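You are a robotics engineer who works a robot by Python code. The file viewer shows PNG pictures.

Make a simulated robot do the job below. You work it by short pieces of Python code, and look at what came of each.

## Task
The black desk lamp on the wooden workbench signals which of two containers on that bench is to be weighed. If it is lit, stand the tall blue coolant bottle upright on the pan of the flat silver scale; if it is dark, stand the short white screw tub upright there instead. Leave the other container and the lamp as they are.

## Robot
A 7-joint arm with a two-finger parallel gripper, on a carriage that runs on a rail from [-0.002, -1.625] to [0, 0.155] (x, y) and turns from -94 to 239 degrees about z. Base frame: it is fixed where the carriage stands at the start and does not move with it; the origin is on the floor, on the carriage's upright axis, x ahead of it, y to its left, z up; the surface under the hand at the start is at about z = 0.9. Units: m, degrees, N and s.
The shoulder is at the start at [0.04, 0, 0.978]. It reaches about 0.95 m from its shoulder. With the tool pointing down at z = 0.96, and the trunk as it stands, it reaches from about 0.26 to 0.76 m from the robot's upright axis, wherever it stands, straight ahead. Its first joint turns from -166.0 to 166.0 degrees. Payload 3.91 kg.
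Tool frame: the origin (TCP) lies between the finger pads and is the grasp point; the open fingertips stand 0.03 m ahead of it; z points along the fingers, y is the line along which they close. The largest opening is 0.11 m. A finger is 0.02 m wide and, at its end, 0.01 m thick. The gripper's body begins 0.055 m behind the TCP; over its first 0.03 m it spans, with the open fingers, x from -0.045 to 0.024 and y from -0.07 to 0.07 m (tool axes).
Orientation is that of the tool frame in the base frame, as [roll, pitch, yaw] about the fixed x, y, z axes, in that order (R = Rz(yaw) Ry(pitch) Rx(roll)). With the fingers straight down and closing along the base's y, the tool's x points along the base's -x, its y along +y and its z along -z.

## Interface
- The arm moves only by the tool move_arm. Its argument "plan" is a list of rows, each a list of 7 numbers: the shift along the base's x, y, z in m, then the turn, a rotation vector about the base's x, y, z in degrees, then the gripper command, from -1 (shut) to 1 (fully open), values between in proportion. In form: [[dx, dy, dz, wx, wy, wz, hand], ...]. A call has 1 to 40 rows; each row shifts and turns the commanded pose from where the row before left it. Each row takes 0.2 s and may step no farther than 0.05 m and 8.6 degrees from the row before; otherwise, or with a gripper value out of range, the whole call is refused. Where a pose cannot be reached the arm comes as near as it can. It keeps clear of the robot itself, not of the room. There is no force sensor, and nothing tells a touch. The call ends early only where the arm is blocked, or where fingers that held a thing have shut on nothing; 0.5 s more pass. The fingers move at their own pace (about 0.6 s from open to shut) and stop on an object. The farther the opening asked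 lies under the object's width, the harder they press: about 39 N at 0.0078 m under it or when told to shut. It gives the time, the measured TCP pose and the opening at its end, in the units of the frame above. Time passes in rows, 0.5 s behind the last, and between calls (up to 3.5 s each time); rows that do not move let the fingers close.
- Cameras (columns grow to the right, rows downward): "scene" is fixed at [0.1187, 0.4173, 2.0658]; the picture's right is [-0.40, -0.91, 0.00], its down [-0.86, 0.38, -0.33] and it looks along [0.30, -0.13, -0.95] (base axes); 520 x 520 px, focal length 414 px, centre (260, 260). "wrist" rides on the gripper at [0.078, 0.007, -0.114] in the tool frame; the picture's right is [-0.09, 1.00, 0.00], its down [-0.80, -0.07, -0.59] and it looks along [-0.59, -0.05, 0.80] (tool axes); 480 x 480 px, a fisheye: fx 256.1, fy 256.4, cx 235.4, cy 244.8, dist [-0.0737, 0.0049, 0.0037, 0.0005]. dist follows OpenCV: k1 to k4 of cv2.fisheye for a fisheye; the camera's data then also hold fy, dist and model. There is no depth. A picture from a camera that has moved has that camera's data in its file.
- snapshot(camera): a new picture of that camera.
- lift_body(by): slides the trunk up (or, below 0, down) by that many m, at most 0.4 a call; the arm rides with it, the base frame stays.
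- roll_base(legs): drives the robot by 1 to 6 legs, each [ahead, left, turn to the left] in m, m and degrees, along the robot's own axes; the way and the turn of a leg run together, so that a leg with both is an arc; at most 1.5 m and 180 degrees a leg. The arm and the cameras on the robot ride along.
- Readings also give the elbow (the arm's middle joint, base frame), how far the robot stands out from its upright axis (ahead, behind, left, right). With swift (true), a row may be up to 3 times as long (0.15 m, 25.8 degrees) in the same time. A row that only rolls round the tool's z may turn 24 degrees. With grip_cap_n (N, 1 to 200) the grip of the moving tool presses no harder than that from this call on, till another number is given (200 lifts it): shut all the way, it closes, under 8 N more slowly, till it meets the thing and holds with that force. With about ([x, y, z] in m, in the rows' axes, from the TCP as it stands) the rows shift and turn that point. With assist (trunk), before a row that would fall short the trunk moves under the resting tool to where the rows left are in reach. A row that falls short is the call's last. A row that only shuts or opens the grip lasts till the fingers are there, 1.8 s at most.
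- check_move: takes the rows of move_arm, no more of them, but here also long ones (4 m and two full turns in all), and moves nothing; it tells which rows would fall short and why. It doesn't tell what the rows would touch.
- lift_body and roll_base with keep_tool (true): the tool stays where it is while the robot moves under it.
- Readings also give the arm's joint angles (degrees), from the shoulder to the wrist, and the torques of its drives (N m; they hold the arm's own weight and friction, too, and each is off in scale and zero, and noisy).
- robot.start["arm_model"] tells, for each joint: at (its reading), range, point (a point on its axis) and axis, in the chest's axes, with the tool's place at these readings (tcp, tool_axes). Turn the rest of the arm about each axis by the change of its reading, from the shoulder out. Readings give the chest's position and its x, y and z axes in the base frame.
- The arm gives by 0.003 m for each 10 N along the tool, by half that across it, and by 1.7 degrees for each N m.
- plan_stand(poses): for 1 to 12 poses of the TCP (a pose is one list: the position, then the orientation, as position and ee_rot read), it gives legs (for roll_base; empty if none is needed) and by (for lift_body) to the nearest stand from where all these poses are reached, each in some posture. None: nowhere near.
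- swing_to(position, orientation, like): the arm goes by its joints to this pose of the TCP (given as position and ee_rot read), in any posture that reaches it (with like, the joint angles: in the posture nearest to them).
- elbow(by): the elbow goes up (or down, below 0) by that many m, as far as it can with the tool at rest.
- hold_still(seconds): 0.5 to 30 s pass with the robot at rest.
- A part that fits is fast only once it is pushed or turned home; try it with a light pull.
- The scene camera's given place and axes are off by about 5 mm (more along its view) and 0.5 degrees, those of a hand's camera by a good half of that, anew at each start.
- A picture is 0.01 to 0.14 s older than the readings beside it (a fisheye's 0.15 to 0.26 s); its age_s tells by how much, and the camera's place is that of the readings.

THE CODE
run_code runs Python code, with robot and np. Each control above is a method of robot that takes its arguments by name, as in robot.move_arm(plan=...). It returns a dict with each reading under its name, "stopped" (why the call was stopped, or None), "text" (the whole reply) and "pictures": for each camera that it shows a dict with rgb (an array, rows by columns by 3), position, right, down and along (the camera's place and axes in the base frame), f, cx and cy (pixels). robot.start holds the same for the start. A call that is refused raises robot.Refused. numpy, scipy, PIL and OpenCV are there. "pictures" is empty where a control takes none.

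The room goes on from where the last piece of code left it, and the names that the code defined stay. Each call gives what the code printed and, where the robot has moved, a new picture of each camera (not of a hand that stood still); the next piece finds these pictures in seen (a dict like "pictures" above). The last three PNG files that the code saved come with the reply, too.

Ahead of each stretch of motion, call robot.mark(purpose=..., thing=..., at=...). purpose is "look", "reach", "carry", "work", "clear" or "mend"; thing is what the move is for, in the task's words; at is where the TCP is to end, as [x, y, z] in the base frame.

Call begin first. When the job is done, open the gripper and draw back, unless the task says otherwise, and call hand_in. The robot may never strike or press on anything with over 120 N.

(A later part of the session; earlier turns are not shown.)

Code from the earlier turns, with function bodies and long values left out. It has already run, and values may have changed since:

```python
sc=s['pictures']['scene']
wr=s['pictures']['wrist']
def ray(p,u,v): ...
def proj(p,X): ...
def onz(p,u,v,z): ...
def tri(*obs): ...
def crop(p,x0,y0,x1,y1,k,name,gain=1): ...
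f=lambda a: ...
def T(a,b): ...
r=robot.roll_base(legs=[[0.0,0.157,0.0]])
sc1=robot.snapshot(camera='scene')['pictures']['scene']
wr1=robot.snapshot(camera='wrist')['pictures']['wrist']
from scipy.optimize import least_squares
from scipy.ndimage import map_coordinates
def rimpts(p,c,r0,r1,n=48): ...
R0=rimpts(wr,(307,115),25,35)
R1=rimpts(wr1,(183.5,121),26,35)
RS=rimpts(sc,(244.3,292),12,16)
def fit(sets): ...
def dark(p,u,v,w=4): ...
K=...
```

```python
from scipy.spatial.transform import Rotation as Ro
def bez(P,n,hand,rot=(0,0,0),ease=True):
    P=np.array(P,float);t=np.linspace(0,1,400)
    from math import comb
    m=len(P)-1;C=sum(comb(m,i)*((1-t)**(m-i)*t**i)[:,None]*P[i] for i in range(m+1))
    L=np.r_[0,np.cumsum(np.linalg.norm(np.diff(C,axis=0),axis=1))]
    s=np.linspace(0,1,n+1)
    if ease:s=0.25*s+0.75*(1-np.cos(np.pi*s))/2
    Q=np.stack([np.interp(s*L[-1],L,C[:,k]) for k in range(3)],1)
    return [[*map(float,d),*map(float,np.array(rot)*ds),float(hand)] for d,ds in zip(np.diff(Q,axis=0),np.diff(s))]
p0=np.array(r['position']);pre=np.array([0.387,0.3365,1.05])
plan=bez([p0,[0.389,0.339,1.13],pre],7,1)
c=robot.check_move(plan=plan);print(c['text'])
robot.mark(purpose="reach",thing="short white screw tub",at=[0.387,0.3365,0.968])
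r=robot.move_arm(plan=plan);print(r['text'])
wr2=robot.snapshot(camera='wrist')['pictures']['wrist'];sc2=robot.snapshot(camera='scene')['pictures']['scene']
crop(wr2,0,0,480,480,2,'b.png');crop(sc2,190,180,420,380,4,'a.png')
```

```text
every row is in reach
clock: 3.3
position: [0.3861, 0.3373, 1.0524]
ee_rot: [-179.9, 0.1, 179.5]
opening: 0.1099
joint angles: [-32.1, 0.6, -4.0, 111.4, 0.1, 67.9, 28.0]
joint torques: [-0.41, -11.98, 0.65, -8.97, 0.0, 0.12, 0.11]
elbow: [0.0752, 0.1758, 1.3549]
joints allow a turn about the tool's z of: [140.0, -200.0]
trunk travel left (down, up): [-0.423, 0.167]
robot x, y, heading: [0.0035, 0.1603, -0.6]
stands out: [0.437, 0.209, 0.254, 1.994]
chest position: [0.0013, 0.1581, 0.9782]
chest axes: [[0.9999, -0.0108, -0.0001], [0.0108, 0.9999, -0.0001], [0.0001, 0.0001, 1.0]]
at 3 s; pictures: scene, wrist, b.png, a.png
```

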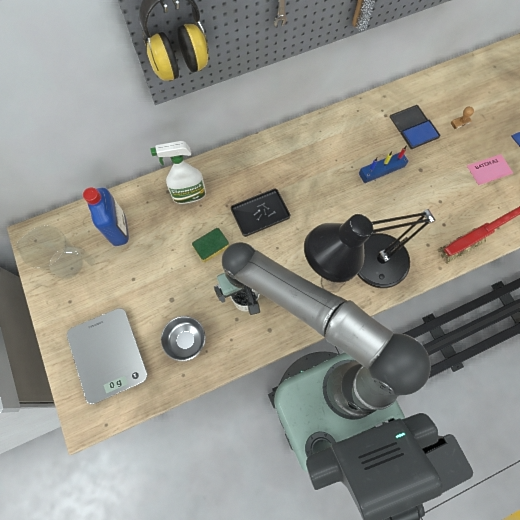

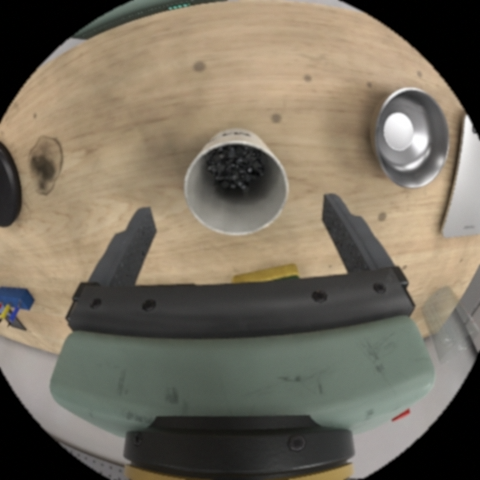

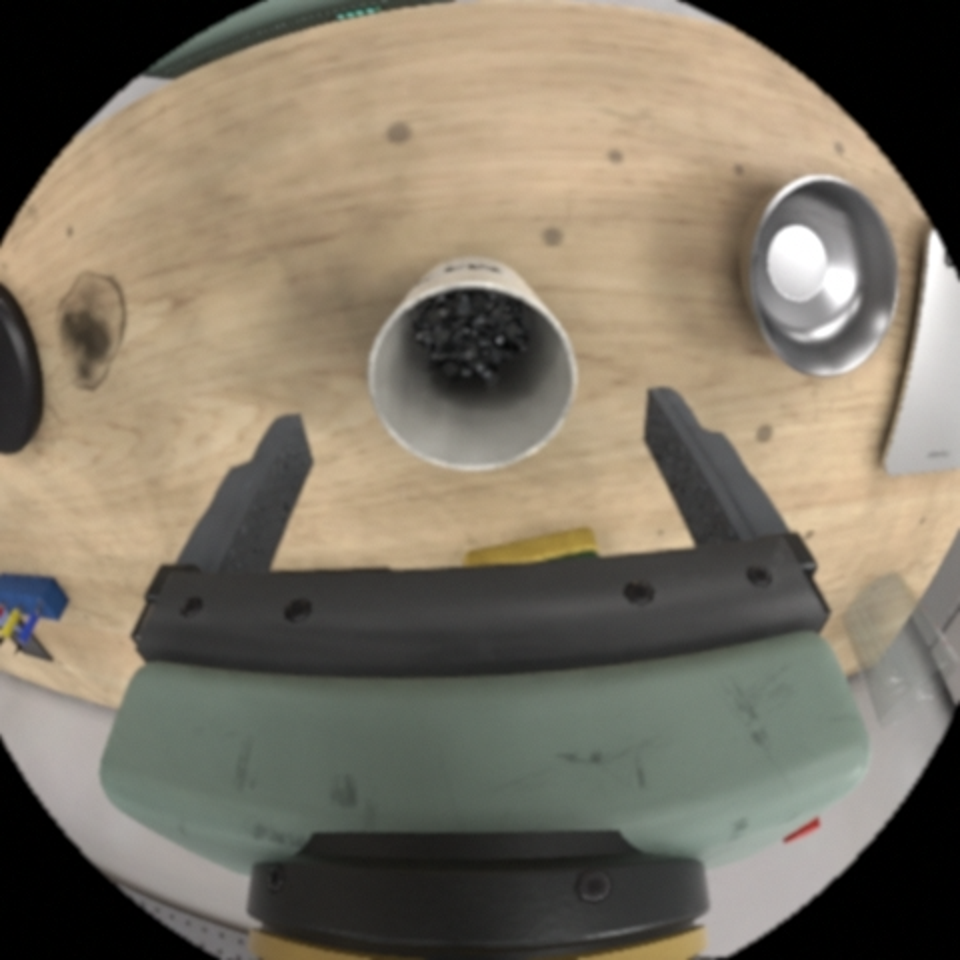

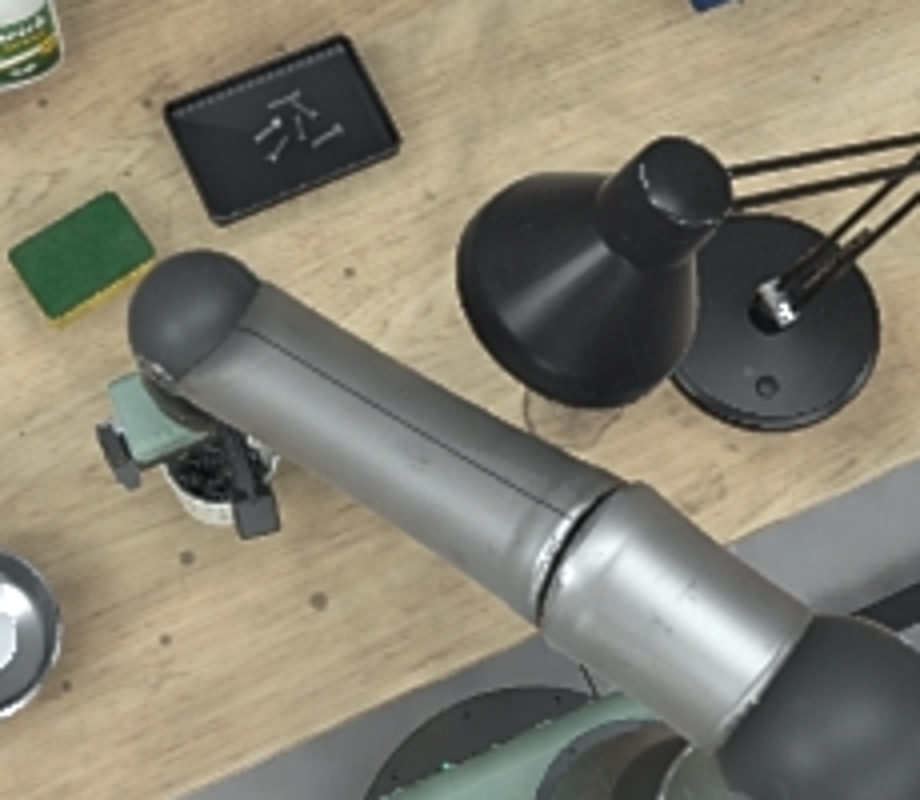

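```python
def rim2(p,q,w=5,n=60):
    g=p['rgb'].astype(float)[...,2];c=proj(p,q[:3])[0];out=[]
    for a in np.linspace(0,2*np.pi,n,endpoint=False):
        e=proj(p,q[:3]+q[3]*np.array([np.cos(a),np.sin(a),0]))[0];d=(e-c)/np.linalg.norm(e-c)
        t=np.arange(-w,w,.1);U=e+t[:,None]*d;val=map_coordinates(g,[U[:,1],U[:,0]],order=3);out.append(U[val.argmax()])
    return np.array(out)
q0=np.array([0.3871,0.3365,0.992,0.0388]);R2=rim2(wr2,q0)
print(fit([(wr2,R2),(wr1,R1)]),fit([(wr2,R2),(wr,R0)]),fit([(wr2,R2),(wr1,R1),(wr,R0)]))
for c,d in [((338,110),(399,132)),((637,313),(764,433)),((440,169),(552,236)),((484,111),(615,156))]:
    C=dark(wr1,c[0]/2,c[1]/2,6);D=dark(wr2,d[0]/2,d[1]/2,9);print(tri((wr1,*C),(wr2,*D)))
L0=dark(wr,459,181,6);L1=dark(wr1,418.5,172.5,9);L2=dark(wr2,468.5,227,7);LS=dark(sc,95.5,324,8)
print(L0,L1,L2,LS)
print('logo',tri((wr,*L0),(wr1,*L1)),tri((wr2,*L2),(wr1,*L1)),tri((wr2,*L2),(sc,*LS)))
for u,v in [(390,64),(452,87),(441,183.5),(385,179)]:print(onz(wr1,u,v,.92).round(3))
print('tips',proj(wr2,np.array(r['position'])+[[-.01,-.055,-.03],[.01,-.055,-.03],[-.01,.055,-.03],[.01,.055,-.03]]))
print('bowl',tri((wr1,327,87),(wr2,412,137)))
crop(wr2,170,115,300,245,8,'a.png')
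```

```text
(array([0.3868, 0.3369, 0.9915, 0.0385]), np.float64(0.0005)) (array([0.3879, 0.3373, 0.9888, 0.0391]), np.float64(0.0004)) (array([0.3872, 0.3368, 0.9906, 0.0388]), np.float64(0.0005))
(array([0.2827, 0.3128, 0.9169]), [0.0001, 0.0001])
(array([0.4753, 0.5303, 0.8998]), [0.0, 0.0])
(array([0.3455, 0.3818, 0.9053]), [0.0001, 0.0001])
(array([0.2994, 0.4181, 0.9047]), [0.0005, 0.0005])
(np.float64(458.90459849004804), np.float64(181.11324639670556)) (np.float64(416.82894208907317), np.float64(175.72809950514912)) (np.float64(468.52089337175795), np.float64(226.94524495677234)) (np.float64(94.39806473139807), np.float64(322.51284617951285))
logo (array([0.4908, 0.7311, 0.9328]), [0.0024, 0.0024]) (array([0.4975, 0.7498, 0.9146]), [0.0033, 0.0033]) (array([0.4992, 0.7559, 0.9121]), [0.0024, 0.0024])
[0.29  0.663 0.92 ]
[0.291 0.834 0.92 ]
[0.511 0.828 0.92 ]
[0.509 0.661 0.92 ]
tips [[151.19844585 205.09709629]
 [158.51032948 230.36206003]
 [320.78293579 190.25389661]
 [318.87949055 217.06911687]]
bowl (array([0.352 , 0.5368, 0.9325]), [0.0007, 0.0007])
at 3 s; pictures: a.png
```

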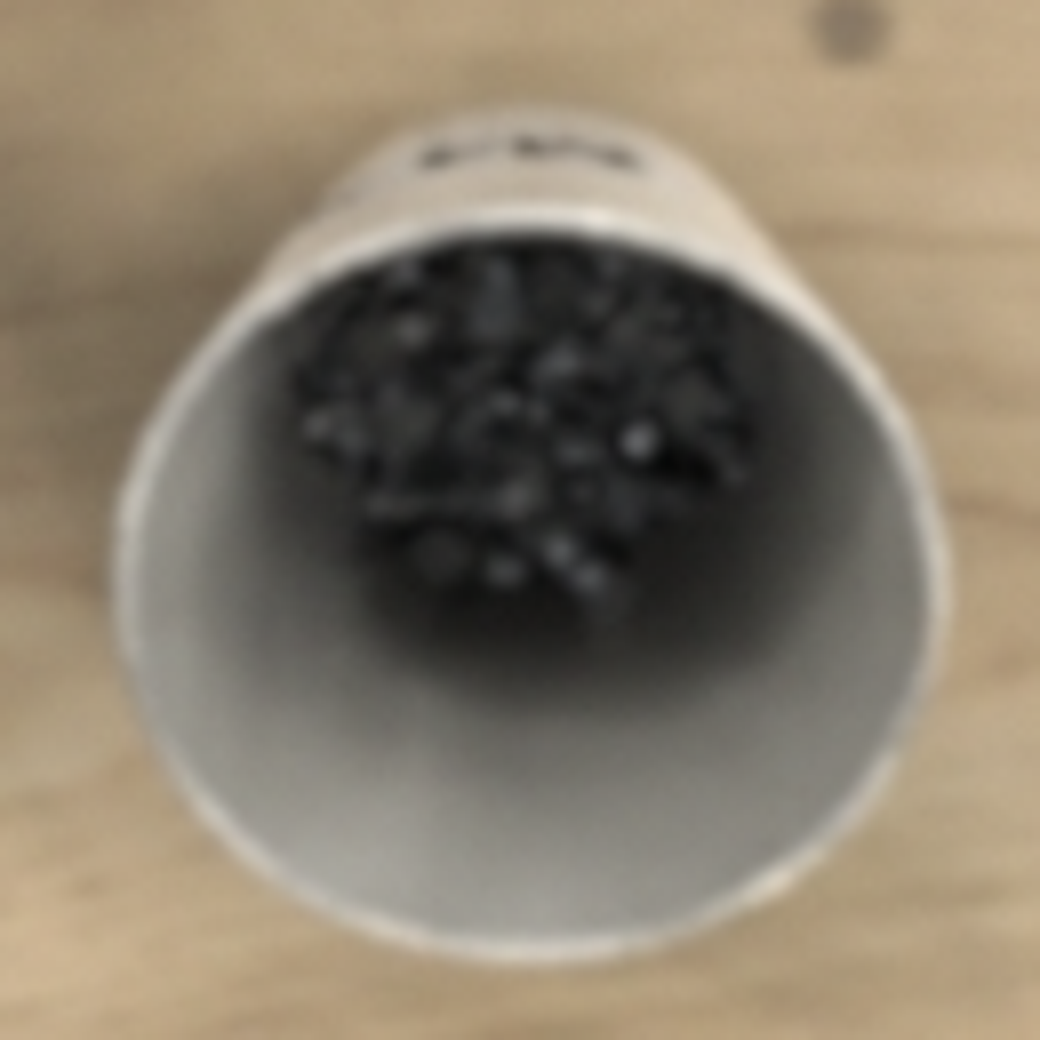

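```python
p0=np.array(r['position']);g=np.array([0.3868,0.3368,0.972])
plan=bez([p0,g],5,1)+[[0,0,0,0,0,0,1],[0,0,0,0,0,0,-1]]
robot.mark(purpose="reach",thing="short white screw tub",at=g.tolist())
r=robot.move_arm(plan=plan,grip_cap_n=18);print(r['text'])
pg=np.array(r['position'])
wr3=robot.snapshot(camera='wrist')['pictures']['wrist']
crop(wr3,0,0,480,480,2,'b.png')
print(robot.check_move(plan=[[0,0,0.08,0,0,0,-1],[0.02,0.28,0,0,0,0,-1],[0.005,0.127,-0.025,0,0,0,-1],[0,0,-0.035,0,0,0,-1]])['text'])
```

```text
clock: 6.6
position: [0.3879, 0.3357, 0.9703]
ee_rot: [-179.9, 0.0, 179.5]
opening: 0.0795
joint angles: [-31.4, 5.7, -3.8, 119.6, 0.5, 54.8, 27.4]
joint torques: [-0.12, -13.54, 0.47, -8.24, 0.14, 0.01, 0.02]
elbow: [0.1075, 0.1936, 1.3516]
joints allow a turn about the tool's z of: [140.0, -200.0]
trunk travel left (down, up): [-0.423, 0.167]
robot x, y, heading: [0.0035, 0.1603, -0.6]
stands out: [0.443, 0.209, 0.243, 1.994]
chest position: [0.0012, 0.1581, 0.9782]
chest axes: [[0.9999, -0.0108, 0.0], [0.0108, 0.9999, 0.0], [0.0, 0.0, 1.0]]
every row is in reach
at 7 s; pictures: scene, wrist, b.png
```

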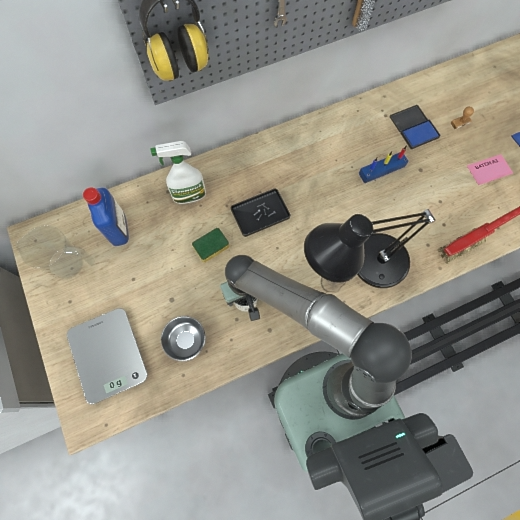

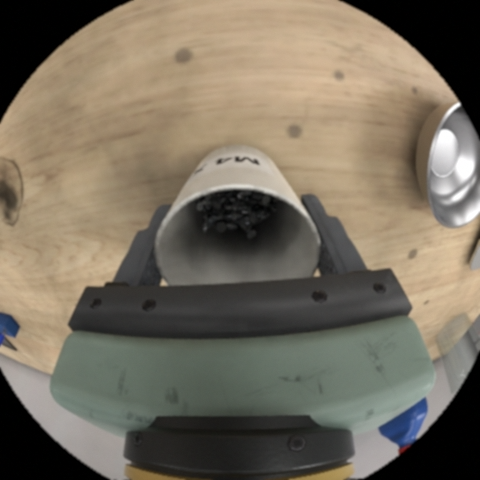

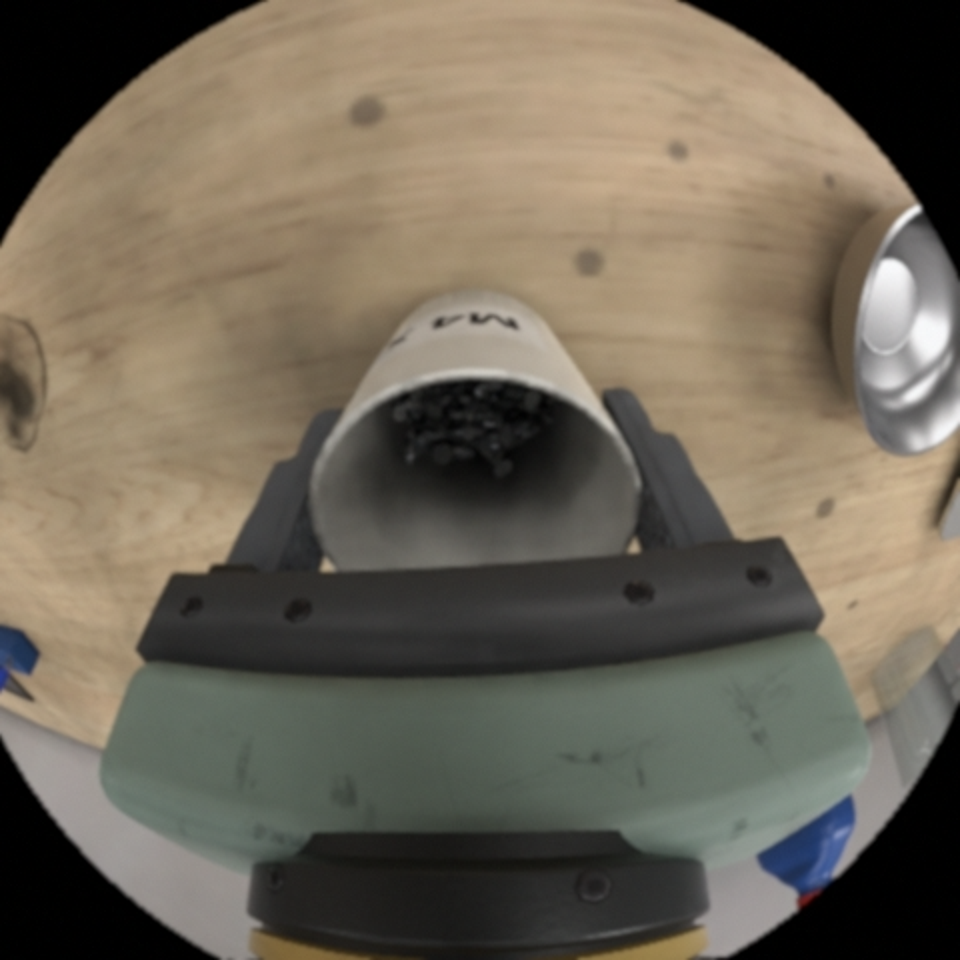

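```python
robot.mark(purpose="carry",thing="short white screw tub",at=[0.415,0.745,0.99])
r=robot.lift_body(by=0.085);print(r['text'])
wr4=robot.snapshot(camera='wrist')['pictures']['wrist']
crop(wr4,0,0,480,480,2,'b.png')
p0=np.array(r['position'])
plan=bez([p0,[0.40,0.50,1.06],[0.415,0.745,1.065],[0.415,0.745,1.025]],15,-1)
print(np.linalg.norm(np.array(plan)[:,:3],axis=1).round(3));print(robot.check_move(plan=plan)['text'])
```

```text
clock: 8.2
position: [0.3875, 0.3358, 1.0558]
ee_rot: [-179.9, 0.0, 179.5]
opening: 0.0795
joint angles: [-33.2, 5.7, -5.7, 119.6, 0.7, 54.8, 27.1]
joint torques: [0.34, -13.84, 0.21, -9.02, -0.03, 0.11, 0.08]
elbow: [0.1046, 0.1934, 1.4397]
trunk travel left (down, up): [-0.508, 0.082]
robot x, y, heading: [0.0035, 0.1603, -0.6]
stands out: [0.443, 0.209, 0.243, 1.994]
chest position: [0.0015, 0.1575, 1.0621]
chest axes: [[0.9999, -0.0108, -0.0001], [0.0108, 0.9999, 0.0], [0.0001, 0.0, 1.0]]
[0.01  0.017 0.023 0.029 0.034 0.037 0.039 0.04  0.039 0.037 0.034 0.029
 0.023 0.017 0.01 ]
every row is in reach
at 8 s; pictures: scene, wrist, b.png
```

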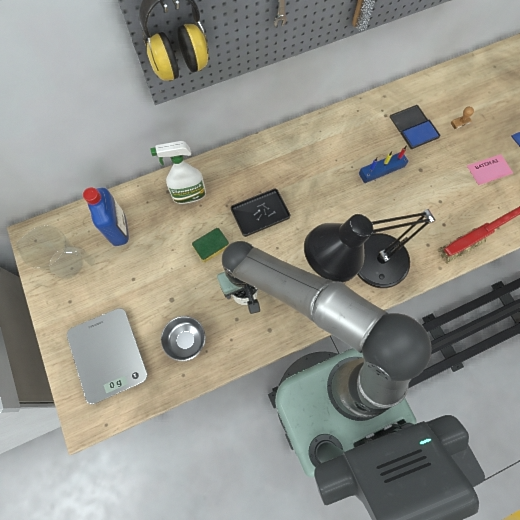

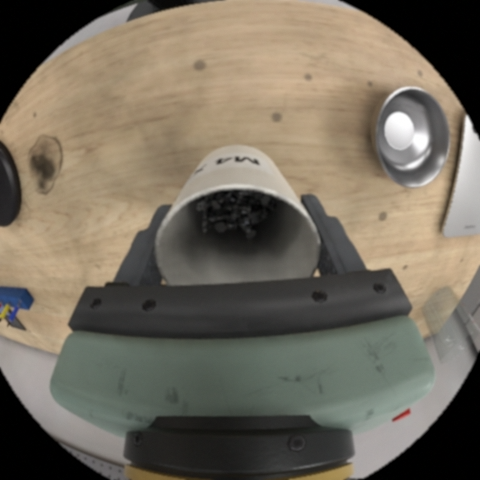

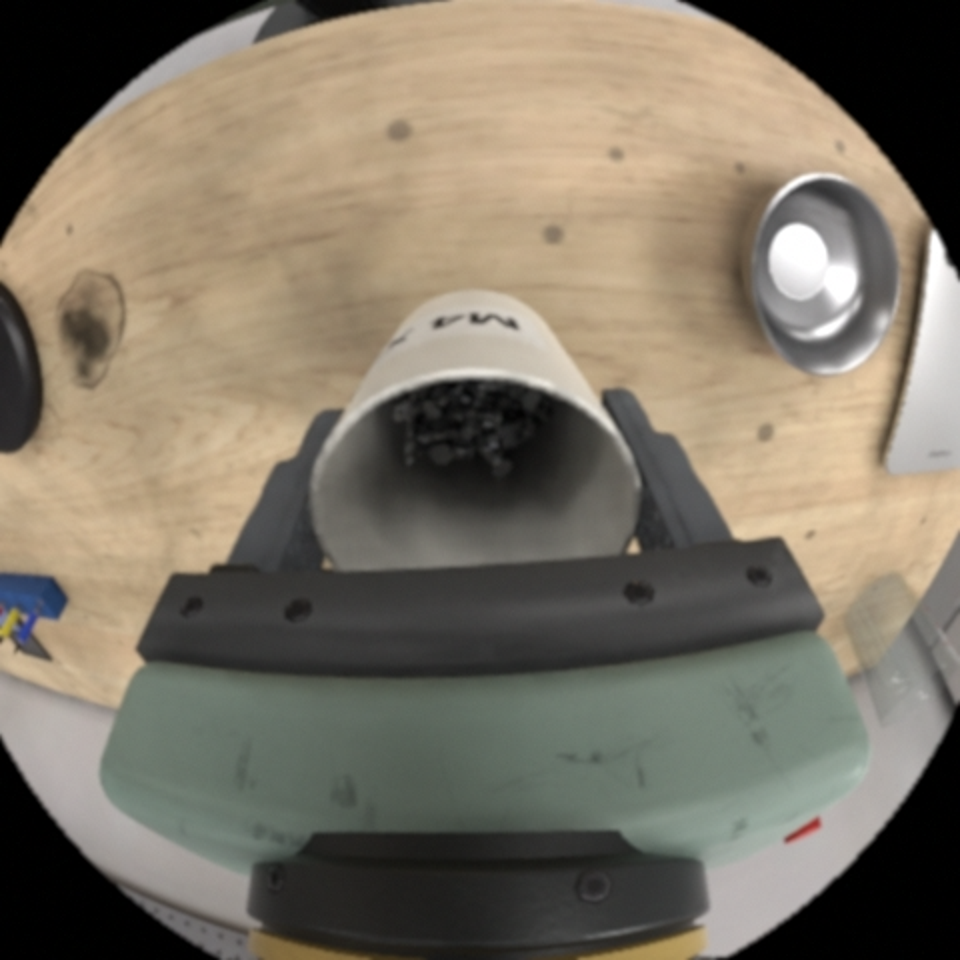

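```python
robot.mark(purpose="carry",thing="short white screw tub",at=[0.415,0.745,0.99])
r=robot.move_arm(plan=plan);print(r['text'])
wr5=robot.snapshot(camera='wrist')['pictures']['wrist'];sc5=robot.snapshot(camera='scene')['pictures']['scene']
crop(wr5,0,0,480,480,2,'b.png');crop(sc5,40,280,180,420,7,'a.png')
```

```text
clock: 11.7
position: [0.414, 0.747, 1.0265]
ee_rot: [-179.9, 0.0, 179.5]
opening: 0.0795
joint angles: [-57.2, 56.1, 2.9, 42.0, -2.4, 82.0, 59.1]
joint torques: [-0.12, -29.28, 1.1, -9.18, 0.04, -0.01, 0.05]
elbow: [0.2244, 0.4405, 1.2427]
joints allow a turn about the tool's z of: [120.0, -240.0]
trunk travel left (down, up): [-0.508, 0.082]
robot x, y, heading: [0.0035, 0.1603, -0.6]
stands out: [0.461, 0.209, 0.649, 1.994]
chest position: [0.0015, 0.1575, 1.0621]
chest axes: [[0.9999, -0.0108, 0.0], [0.0108, 0.9999, 0.0], [0.0, 0.0, 1.0]]
at 12 s; pictures: scene, wrist, b.png, a.png
```

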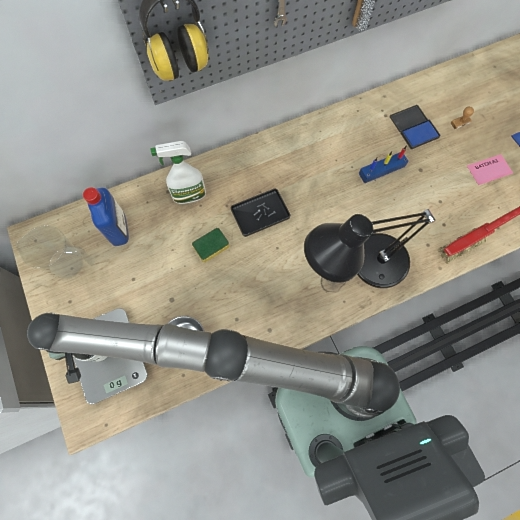

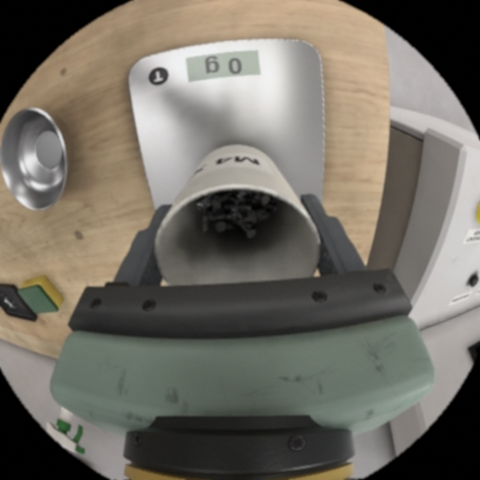

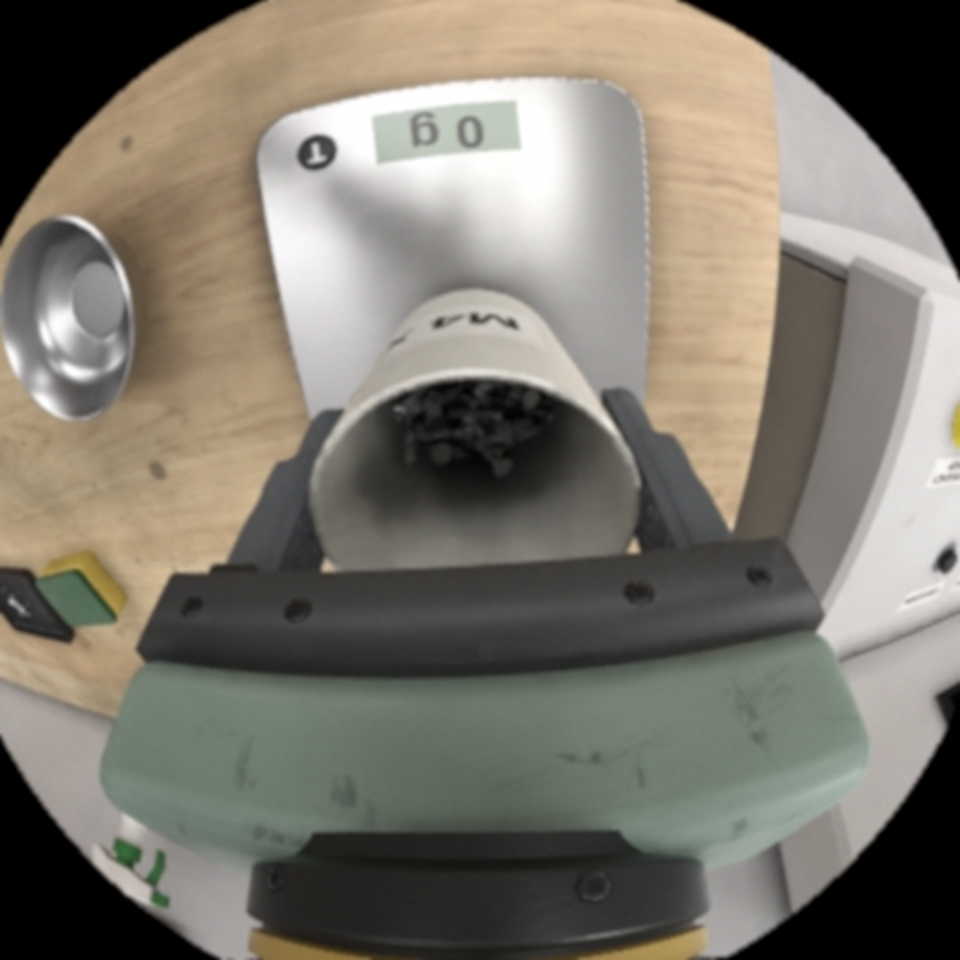

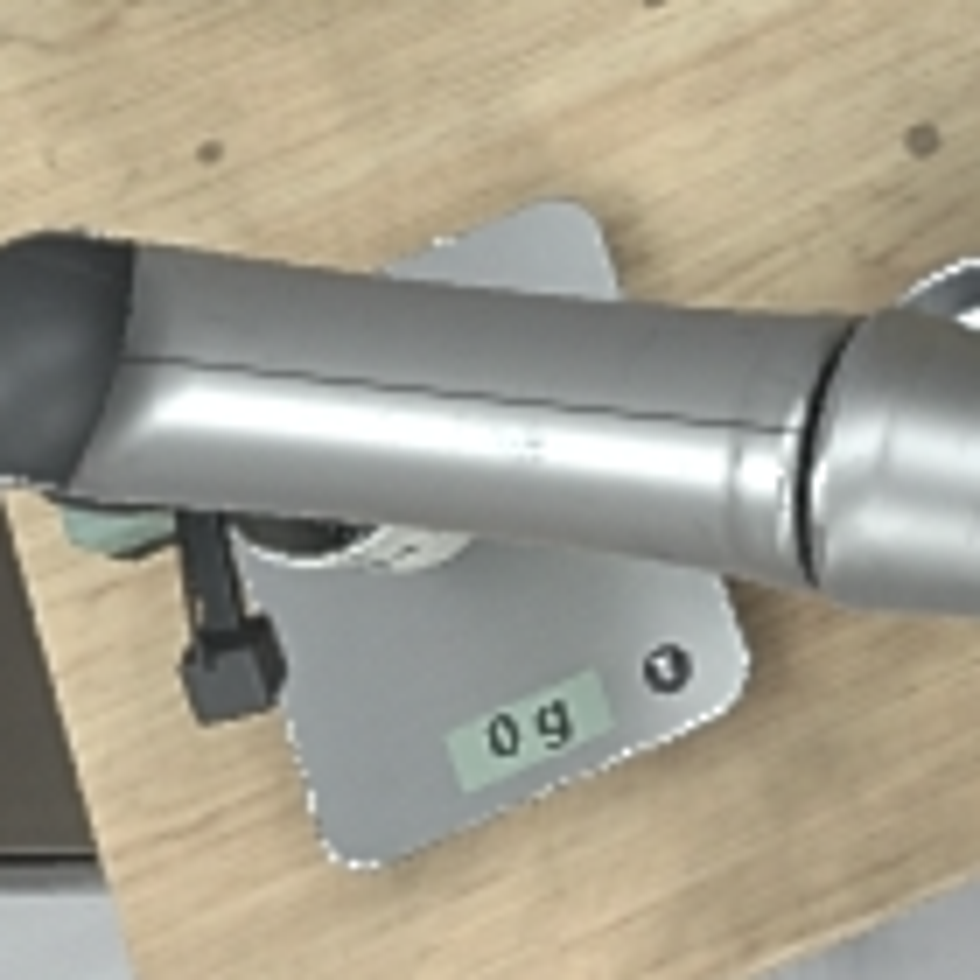

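```python
h=lambda a:(a+.5)/2-.5
T5=(h(316),h(152));T1=(370+267.5/8-.5,55+204.5/8-.5);TS=(55+724.5/9-.5,295+725.5/9-.5)
print('T',tri((wr5,*T5),(wr1,*T1)),tri((wr5,*T5),(sc,*TS)))
print('0',tri((wr5,h(470),h(131)),(wr1,370+467/8-.5,55+276/8-.5)))
A=dark(wr5,78.5,235,8);B=dark(wr1,318.5,156.5,7);C=dark(wr2,382,216.5,8);D=dark(wr3,412.5,254,8)
print('bench',tri((wr5,*A),(wr1,*B)),tri((wr5,*A),(wr2,*C)),tri((wr5,*A),(wr3,*D)))
A=dark(wr5,63,72,6);B=dark(wr1,339,42,5);C=dark(wr2,419.5,74,6)
print('bench',tri((wr5,*A),(wr1,*B)),tri((wr5,*A),(wr2,*C)))
for u,v in [(262,200),(300,390),(648,200),(648,380),(450,80),(378,164),(521,149)]:print(onz(wr5,h(u),h(v),.918).round(3))
```

```text
T (array([0.3145, 0.6908, 0.9199]), [0.0003, 0.0003]) (array([0.3161, 0.6927, 0.928 ]), [0.0011, 0.0011])
0 (array([0.3165, 0.7557, 0.9201]), [0.0001, 0.0001])
bench (array([0.4746, 0.5301, 0.8996]), [0.0007, 0.0007]) (array([0.4745, 0.5301, 0.8998]), [0.0007, 0.0007]) (array([0.4744, 0.5309, 0.9012]), [0.0013, 0.0013])
bench (array([0.2642, 0.576 , 0.8997]), [0.0001, 0.0001]) (array([0.2652, 0.576 , 0.8995]), [0.0011, 0.0011])
[0.33  0.662 0.918]
[0.429 0.66  0.918]
[0.35  0.83  0.918]
[0.44  0.831 0.918]
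[0.29  0.75  0.918]
[0.326 0.716 0.918]
[0.326 0.776 0.918]
at 12 s; pictures: none, as the robot has not moved
```

```python
robot.mark(purpose="carry",thing="short white screw tub",at=[0.415,0.745,0.99])
r=robot.move_arm(plan=[[0,0,-d,0,0,0,-1] for d in (0.007,0.011,0.009,0.005,0.0025)]);print(r['text'])
wr6=robot.snapshot(camera='wrist')['pictures']['wrist']
crop(wr6,0,0,480,480,2,'b.png')
```

```text
clock: 12.9
position: [0.4158, 0.7459, 0.9909]
ee_rot: [-179.9, 0.0, 179.5]
opening: 0.0795
joint angles: [-57.0, 56.6, 2.9, 46.4, -2.4, 77.1, 59.1]
joint torques: [-0.08, -27.76, 1.18, -9.7, -0.02, 0.04, 0.08]
elbow: [0.2252, 0.4373, 1.2398]
joints allow a turn about the tool's z of: [120.0, -250.0]
trunk travel left (down, up): [-0.508, 0.082]
robot x, y, heading: [0.0035, 0.1603, -0.6]
stands out: [0.462, 0.209, 0.648, 1.994]
chest position: [0.0015, 0.1575, 1.0621]
chest axes: [[0.9999, -0.0108, 0.0], [0.0108, 0.9999, -0.0001], [0.0, 0.0001, 1.0]]
at 13 s; pictures: scene, wrist, b.png
```

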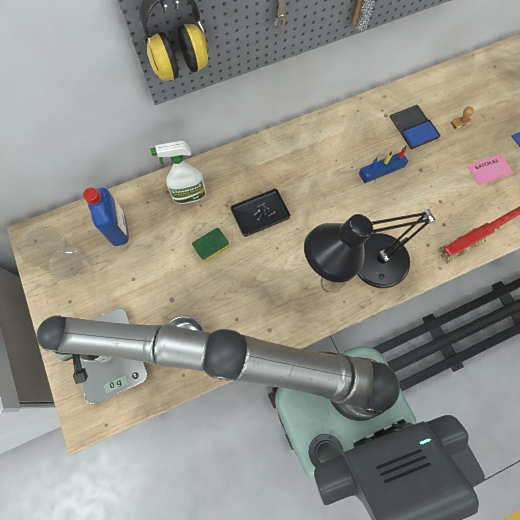

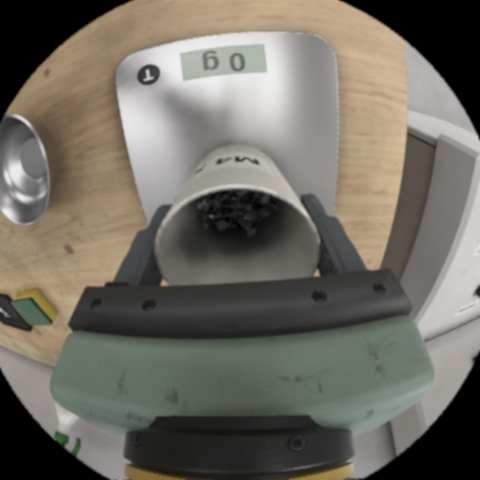

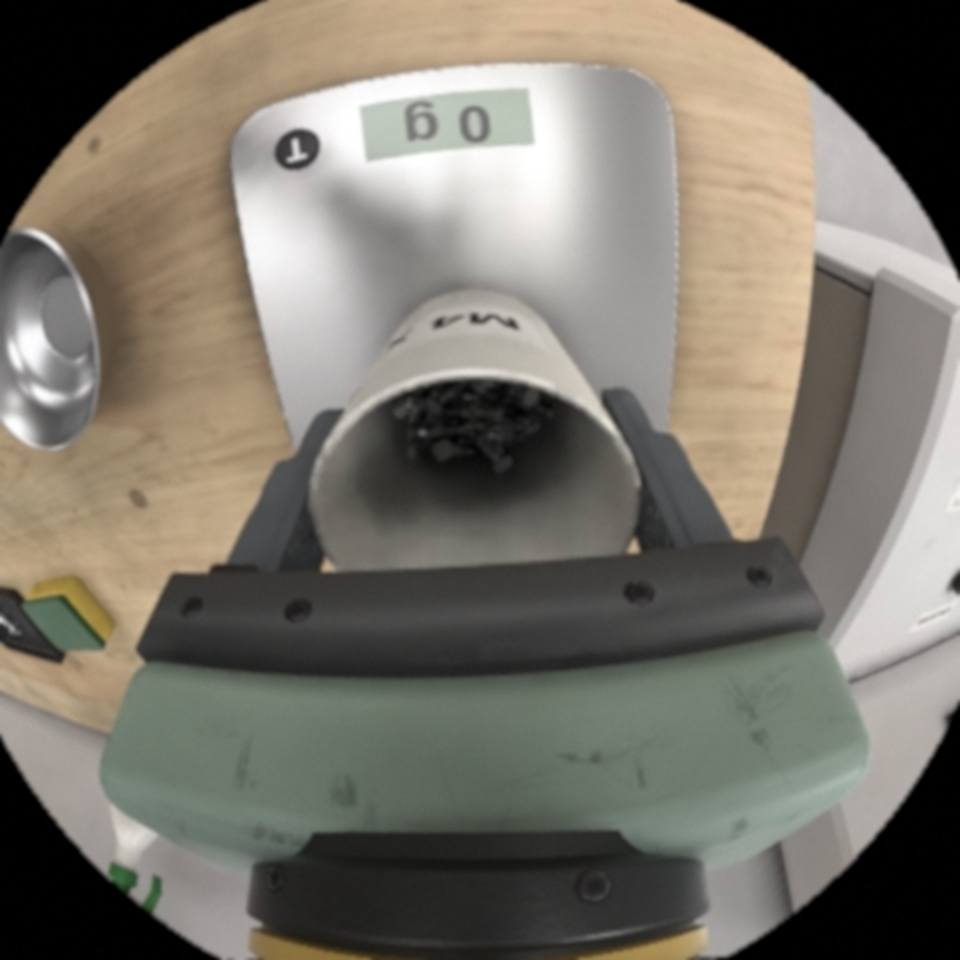

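```python
print('T',tri((wr6,h(297),h(149)),(wr1,*T1)))
r=robot.move_arm(plan=[[0,0,-0.002,0,0,0,-1]]);print(r['text'])
wr7=robot.snapshot(camera='wrist')['pictures']['wrist']
```

```text
T (array([0.3143, 0.6927, 0.9174]), [0.0002, 0.0002])
clock: 13.5
position: [0.4157, 0.745, 0.989]
ee_rot: [-179.9, 0.0, 179.5]
opening: 0.0795
joint angles: [-57.0, 56.7, 2.9, 46.5, -2.4, 76.8, 59.1]
joint torques: [0.05, -28.68, 0.4, -9.23, 0.04, -0.01, 0.04]
elbow: [0.2279, 0.4368, 1.2389]
joints allow a turn about the tool's z of: [120.0, -250.0]
trunk travel left (down, up): [-0.508, 0.082]
robot x, y, heading: [0.0035, 0.1603, -0.6]
stands out: [0.462, 0.209, 0.648, 1.994]
chest position: [0.0015, 0.1575, 1.0621]
chest axes: [[0.9999, -0.0108, 0.0], [0.0108, 0.9999, -0.0001], [0.0001, 0.0001, 1.0]]
at 14 s; pictures: scene, wrist
```

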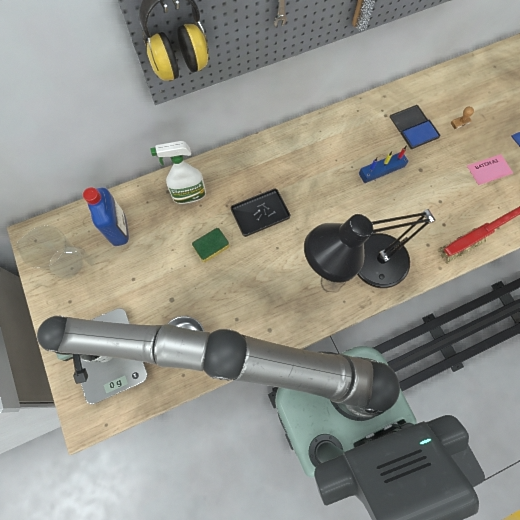

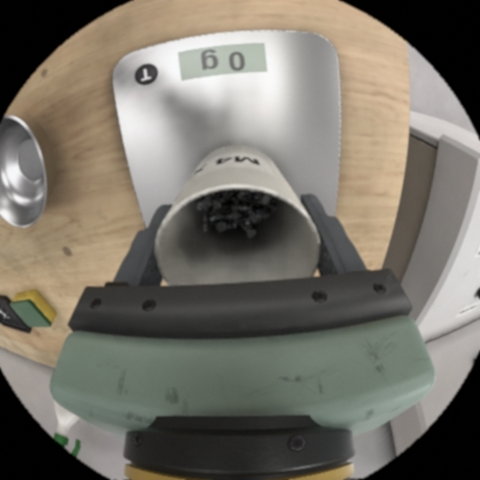

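```python
r=robot.move_arm(plan=[[0,0,-0.003,0,0,0,-1]]);print(r['text'])
wr8=robot.snapshot(camera='wrist')['pictures']['wrist']
```

```text
clock: 13.9
position: [0.4154, 0.745, 0.9884]
ee_rot: [-179.9, 0.1, 179.5]
opening: 0.0795
joint angles: [-57.0, 56.8, 2.9, 46.6, -2.4, 76.7, 59.1]
joint torques: [0.94, -25.96, 0.75, -8.68, -0.12, 0.09, 0.0]
elbow: [0.2279, 0.4368, 1.2389]
joints allow a turn about the tool's z of: [120.0, -250.0]
trunk travel left (down, up): [-0.508, 0.082]
robot x, y, heading: [0.0035, 0.1603, -0.6]
stands out: [0.462, 0.209, 0.648, 1.994]
chest position: [0.0013, 0.1574, 1.0622]
chest axes: [[0.9999, -0.0107, 0.0001], [0.0107, 0.9999, 0.0], [-0.0001, 0.0, 1.0]]
at 14 s; pictures: scene, wrist
```

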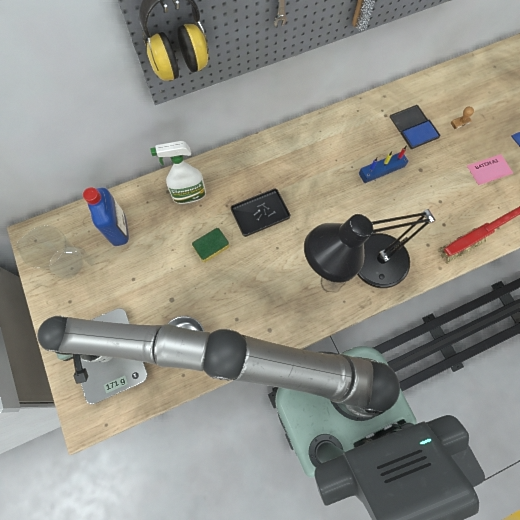

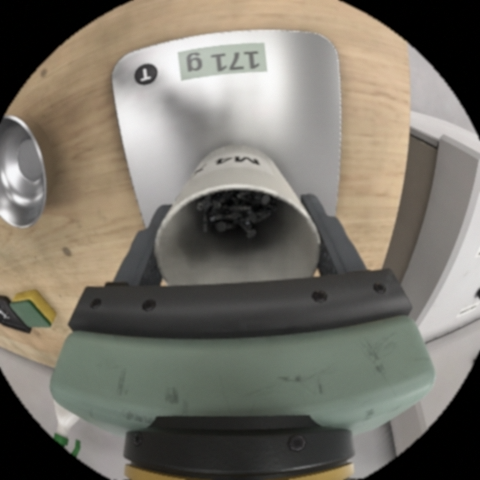

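```python
p0=np.array(r['position']);end=np.array([0.375,0.62,1.16])
plan=[[0,0,0,0,0,0,1]]+[[0,0,d,0,0,0,1] for d in (0.015,0.027,0.033)]
p1=p0+[0,0,0.073]
plan+=bez([p1,p1+[-0.005,-0.01,0.06],end],5,1,ease=False)
c=robot.check_move(plan=plan);print(c['text'])
if 'every row is in reach' in c['text']:
    robot.mark(purpose="clear",thing="short white screw tub",at=end.tolist())
    r=robot.move_arm(plan=plan);print(r['text'])
    wr9=robot.snapshot(camera='wrist')['pictures']['wrist'];sc9=robot.snapshot(camera='scene')['pictures']['scene']
    crop(wr9,0,0,480,480,2,'b.png');crop(sc9,0,0,520,520,2,'a.png')
```

```text
every row is in reach
clock: 16.4
position: [0.3753, 0.6185, 1.159]
ee_rot: [180.0, 0.1, 179.5]
opening: 0.1098
joint angles: [-52.7, 27.3, 3.1, 71.6, -1.3, 81.1, 55.6]
joint torques: [-0.51, -21.01, 0.71, -9.5, -0.03, 0.17, 0.07]
elbow: [0.1655, 0.3249, 1.383]
joints allow a turn about the tool's z of: [130.0, -260.0]
trunk travel left (down, up): [-0.508, 0.082]
robot x, y, heading: [0.0035, 0.1603, -0.6]
stands out: [0.423, 0.209, 0.536, 1.994]
chest position: [0.0016, 0.1578, 1.0621]
chest axes: [[0.9999, -0.0108, -0.0002], [0.0108, 0.9999, -0.0003], [0.0002, 0.0003, 1.0]]
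at 16 s; pictures: scene, wrist, b.png, a.png
```

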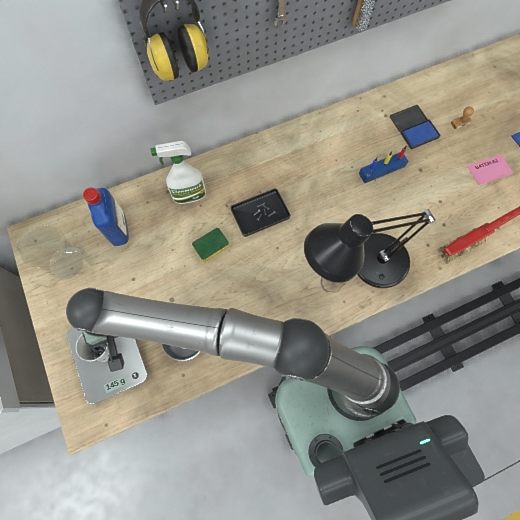

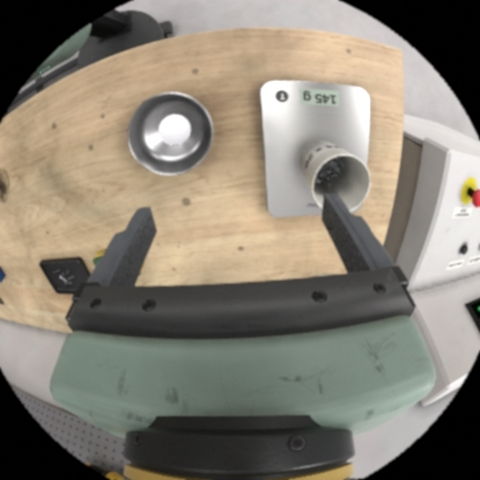

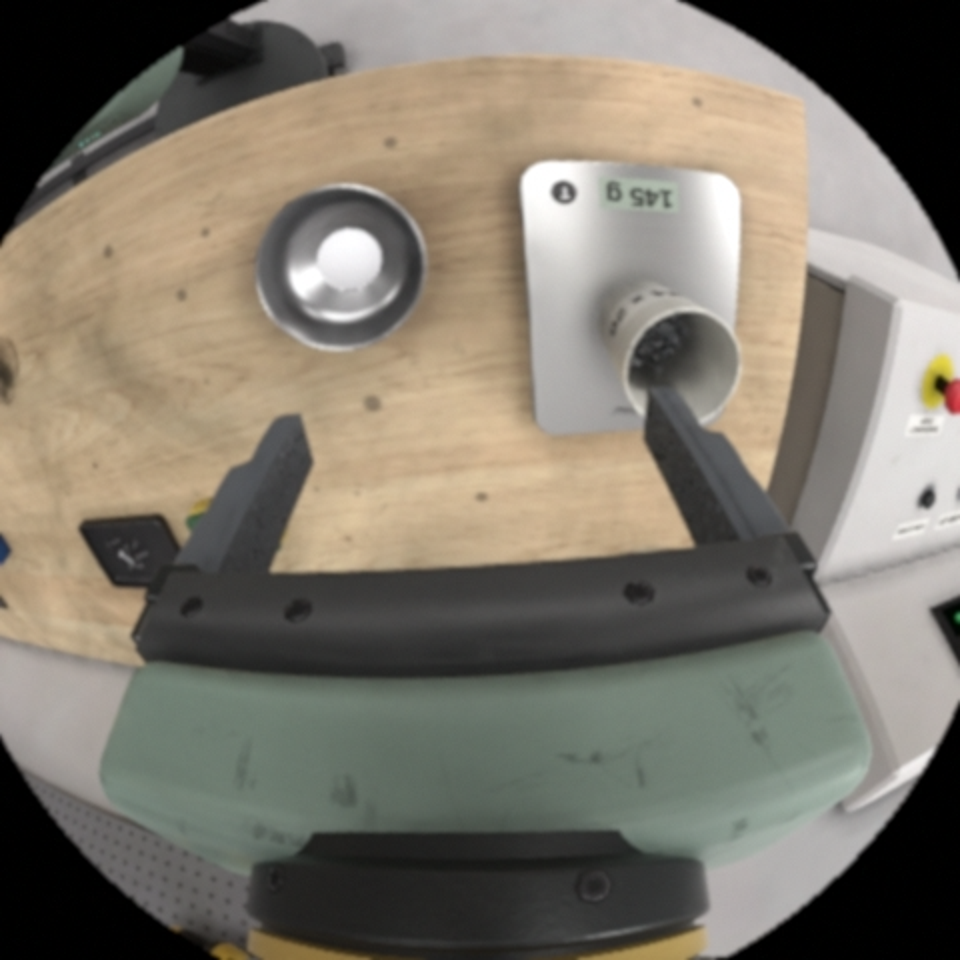

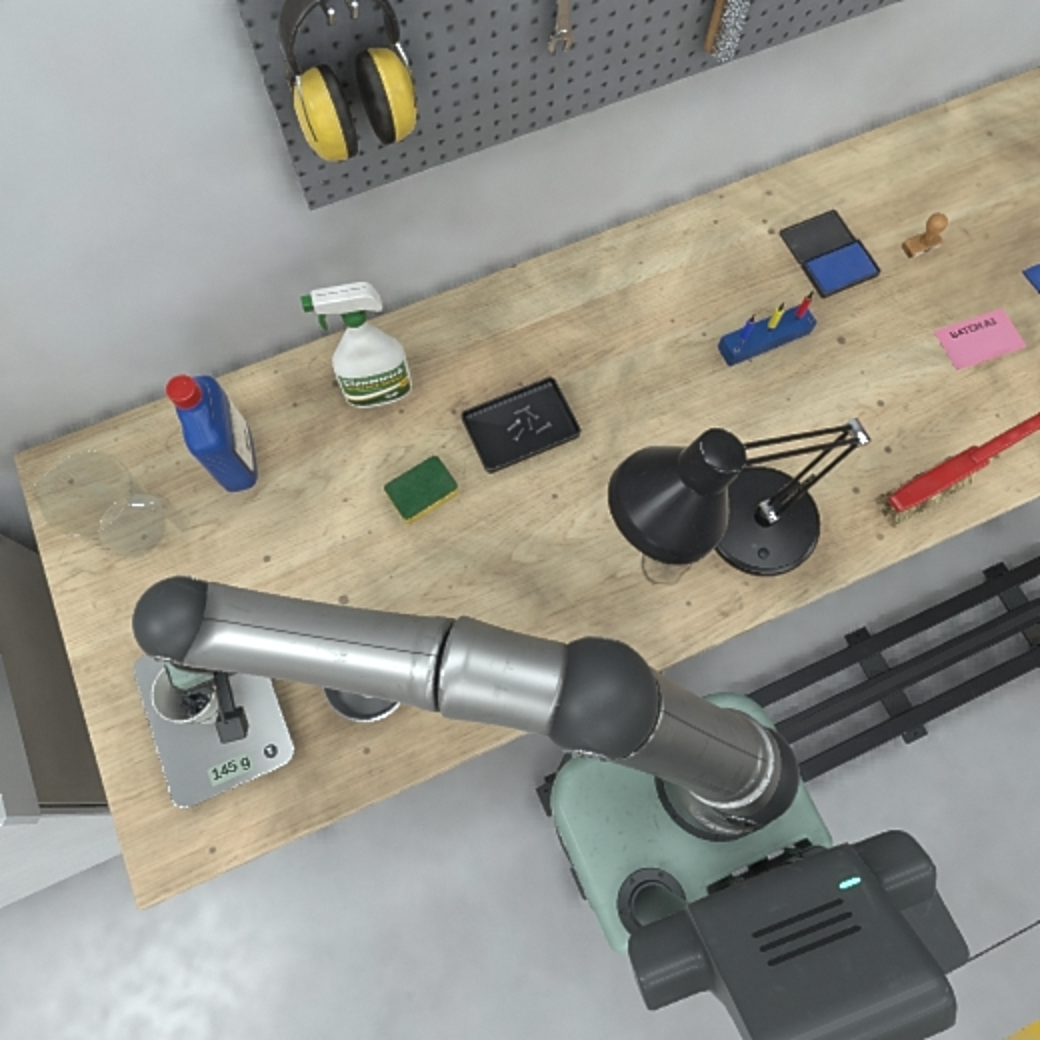

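Request:
hand_in()

```text
Handed in.
```

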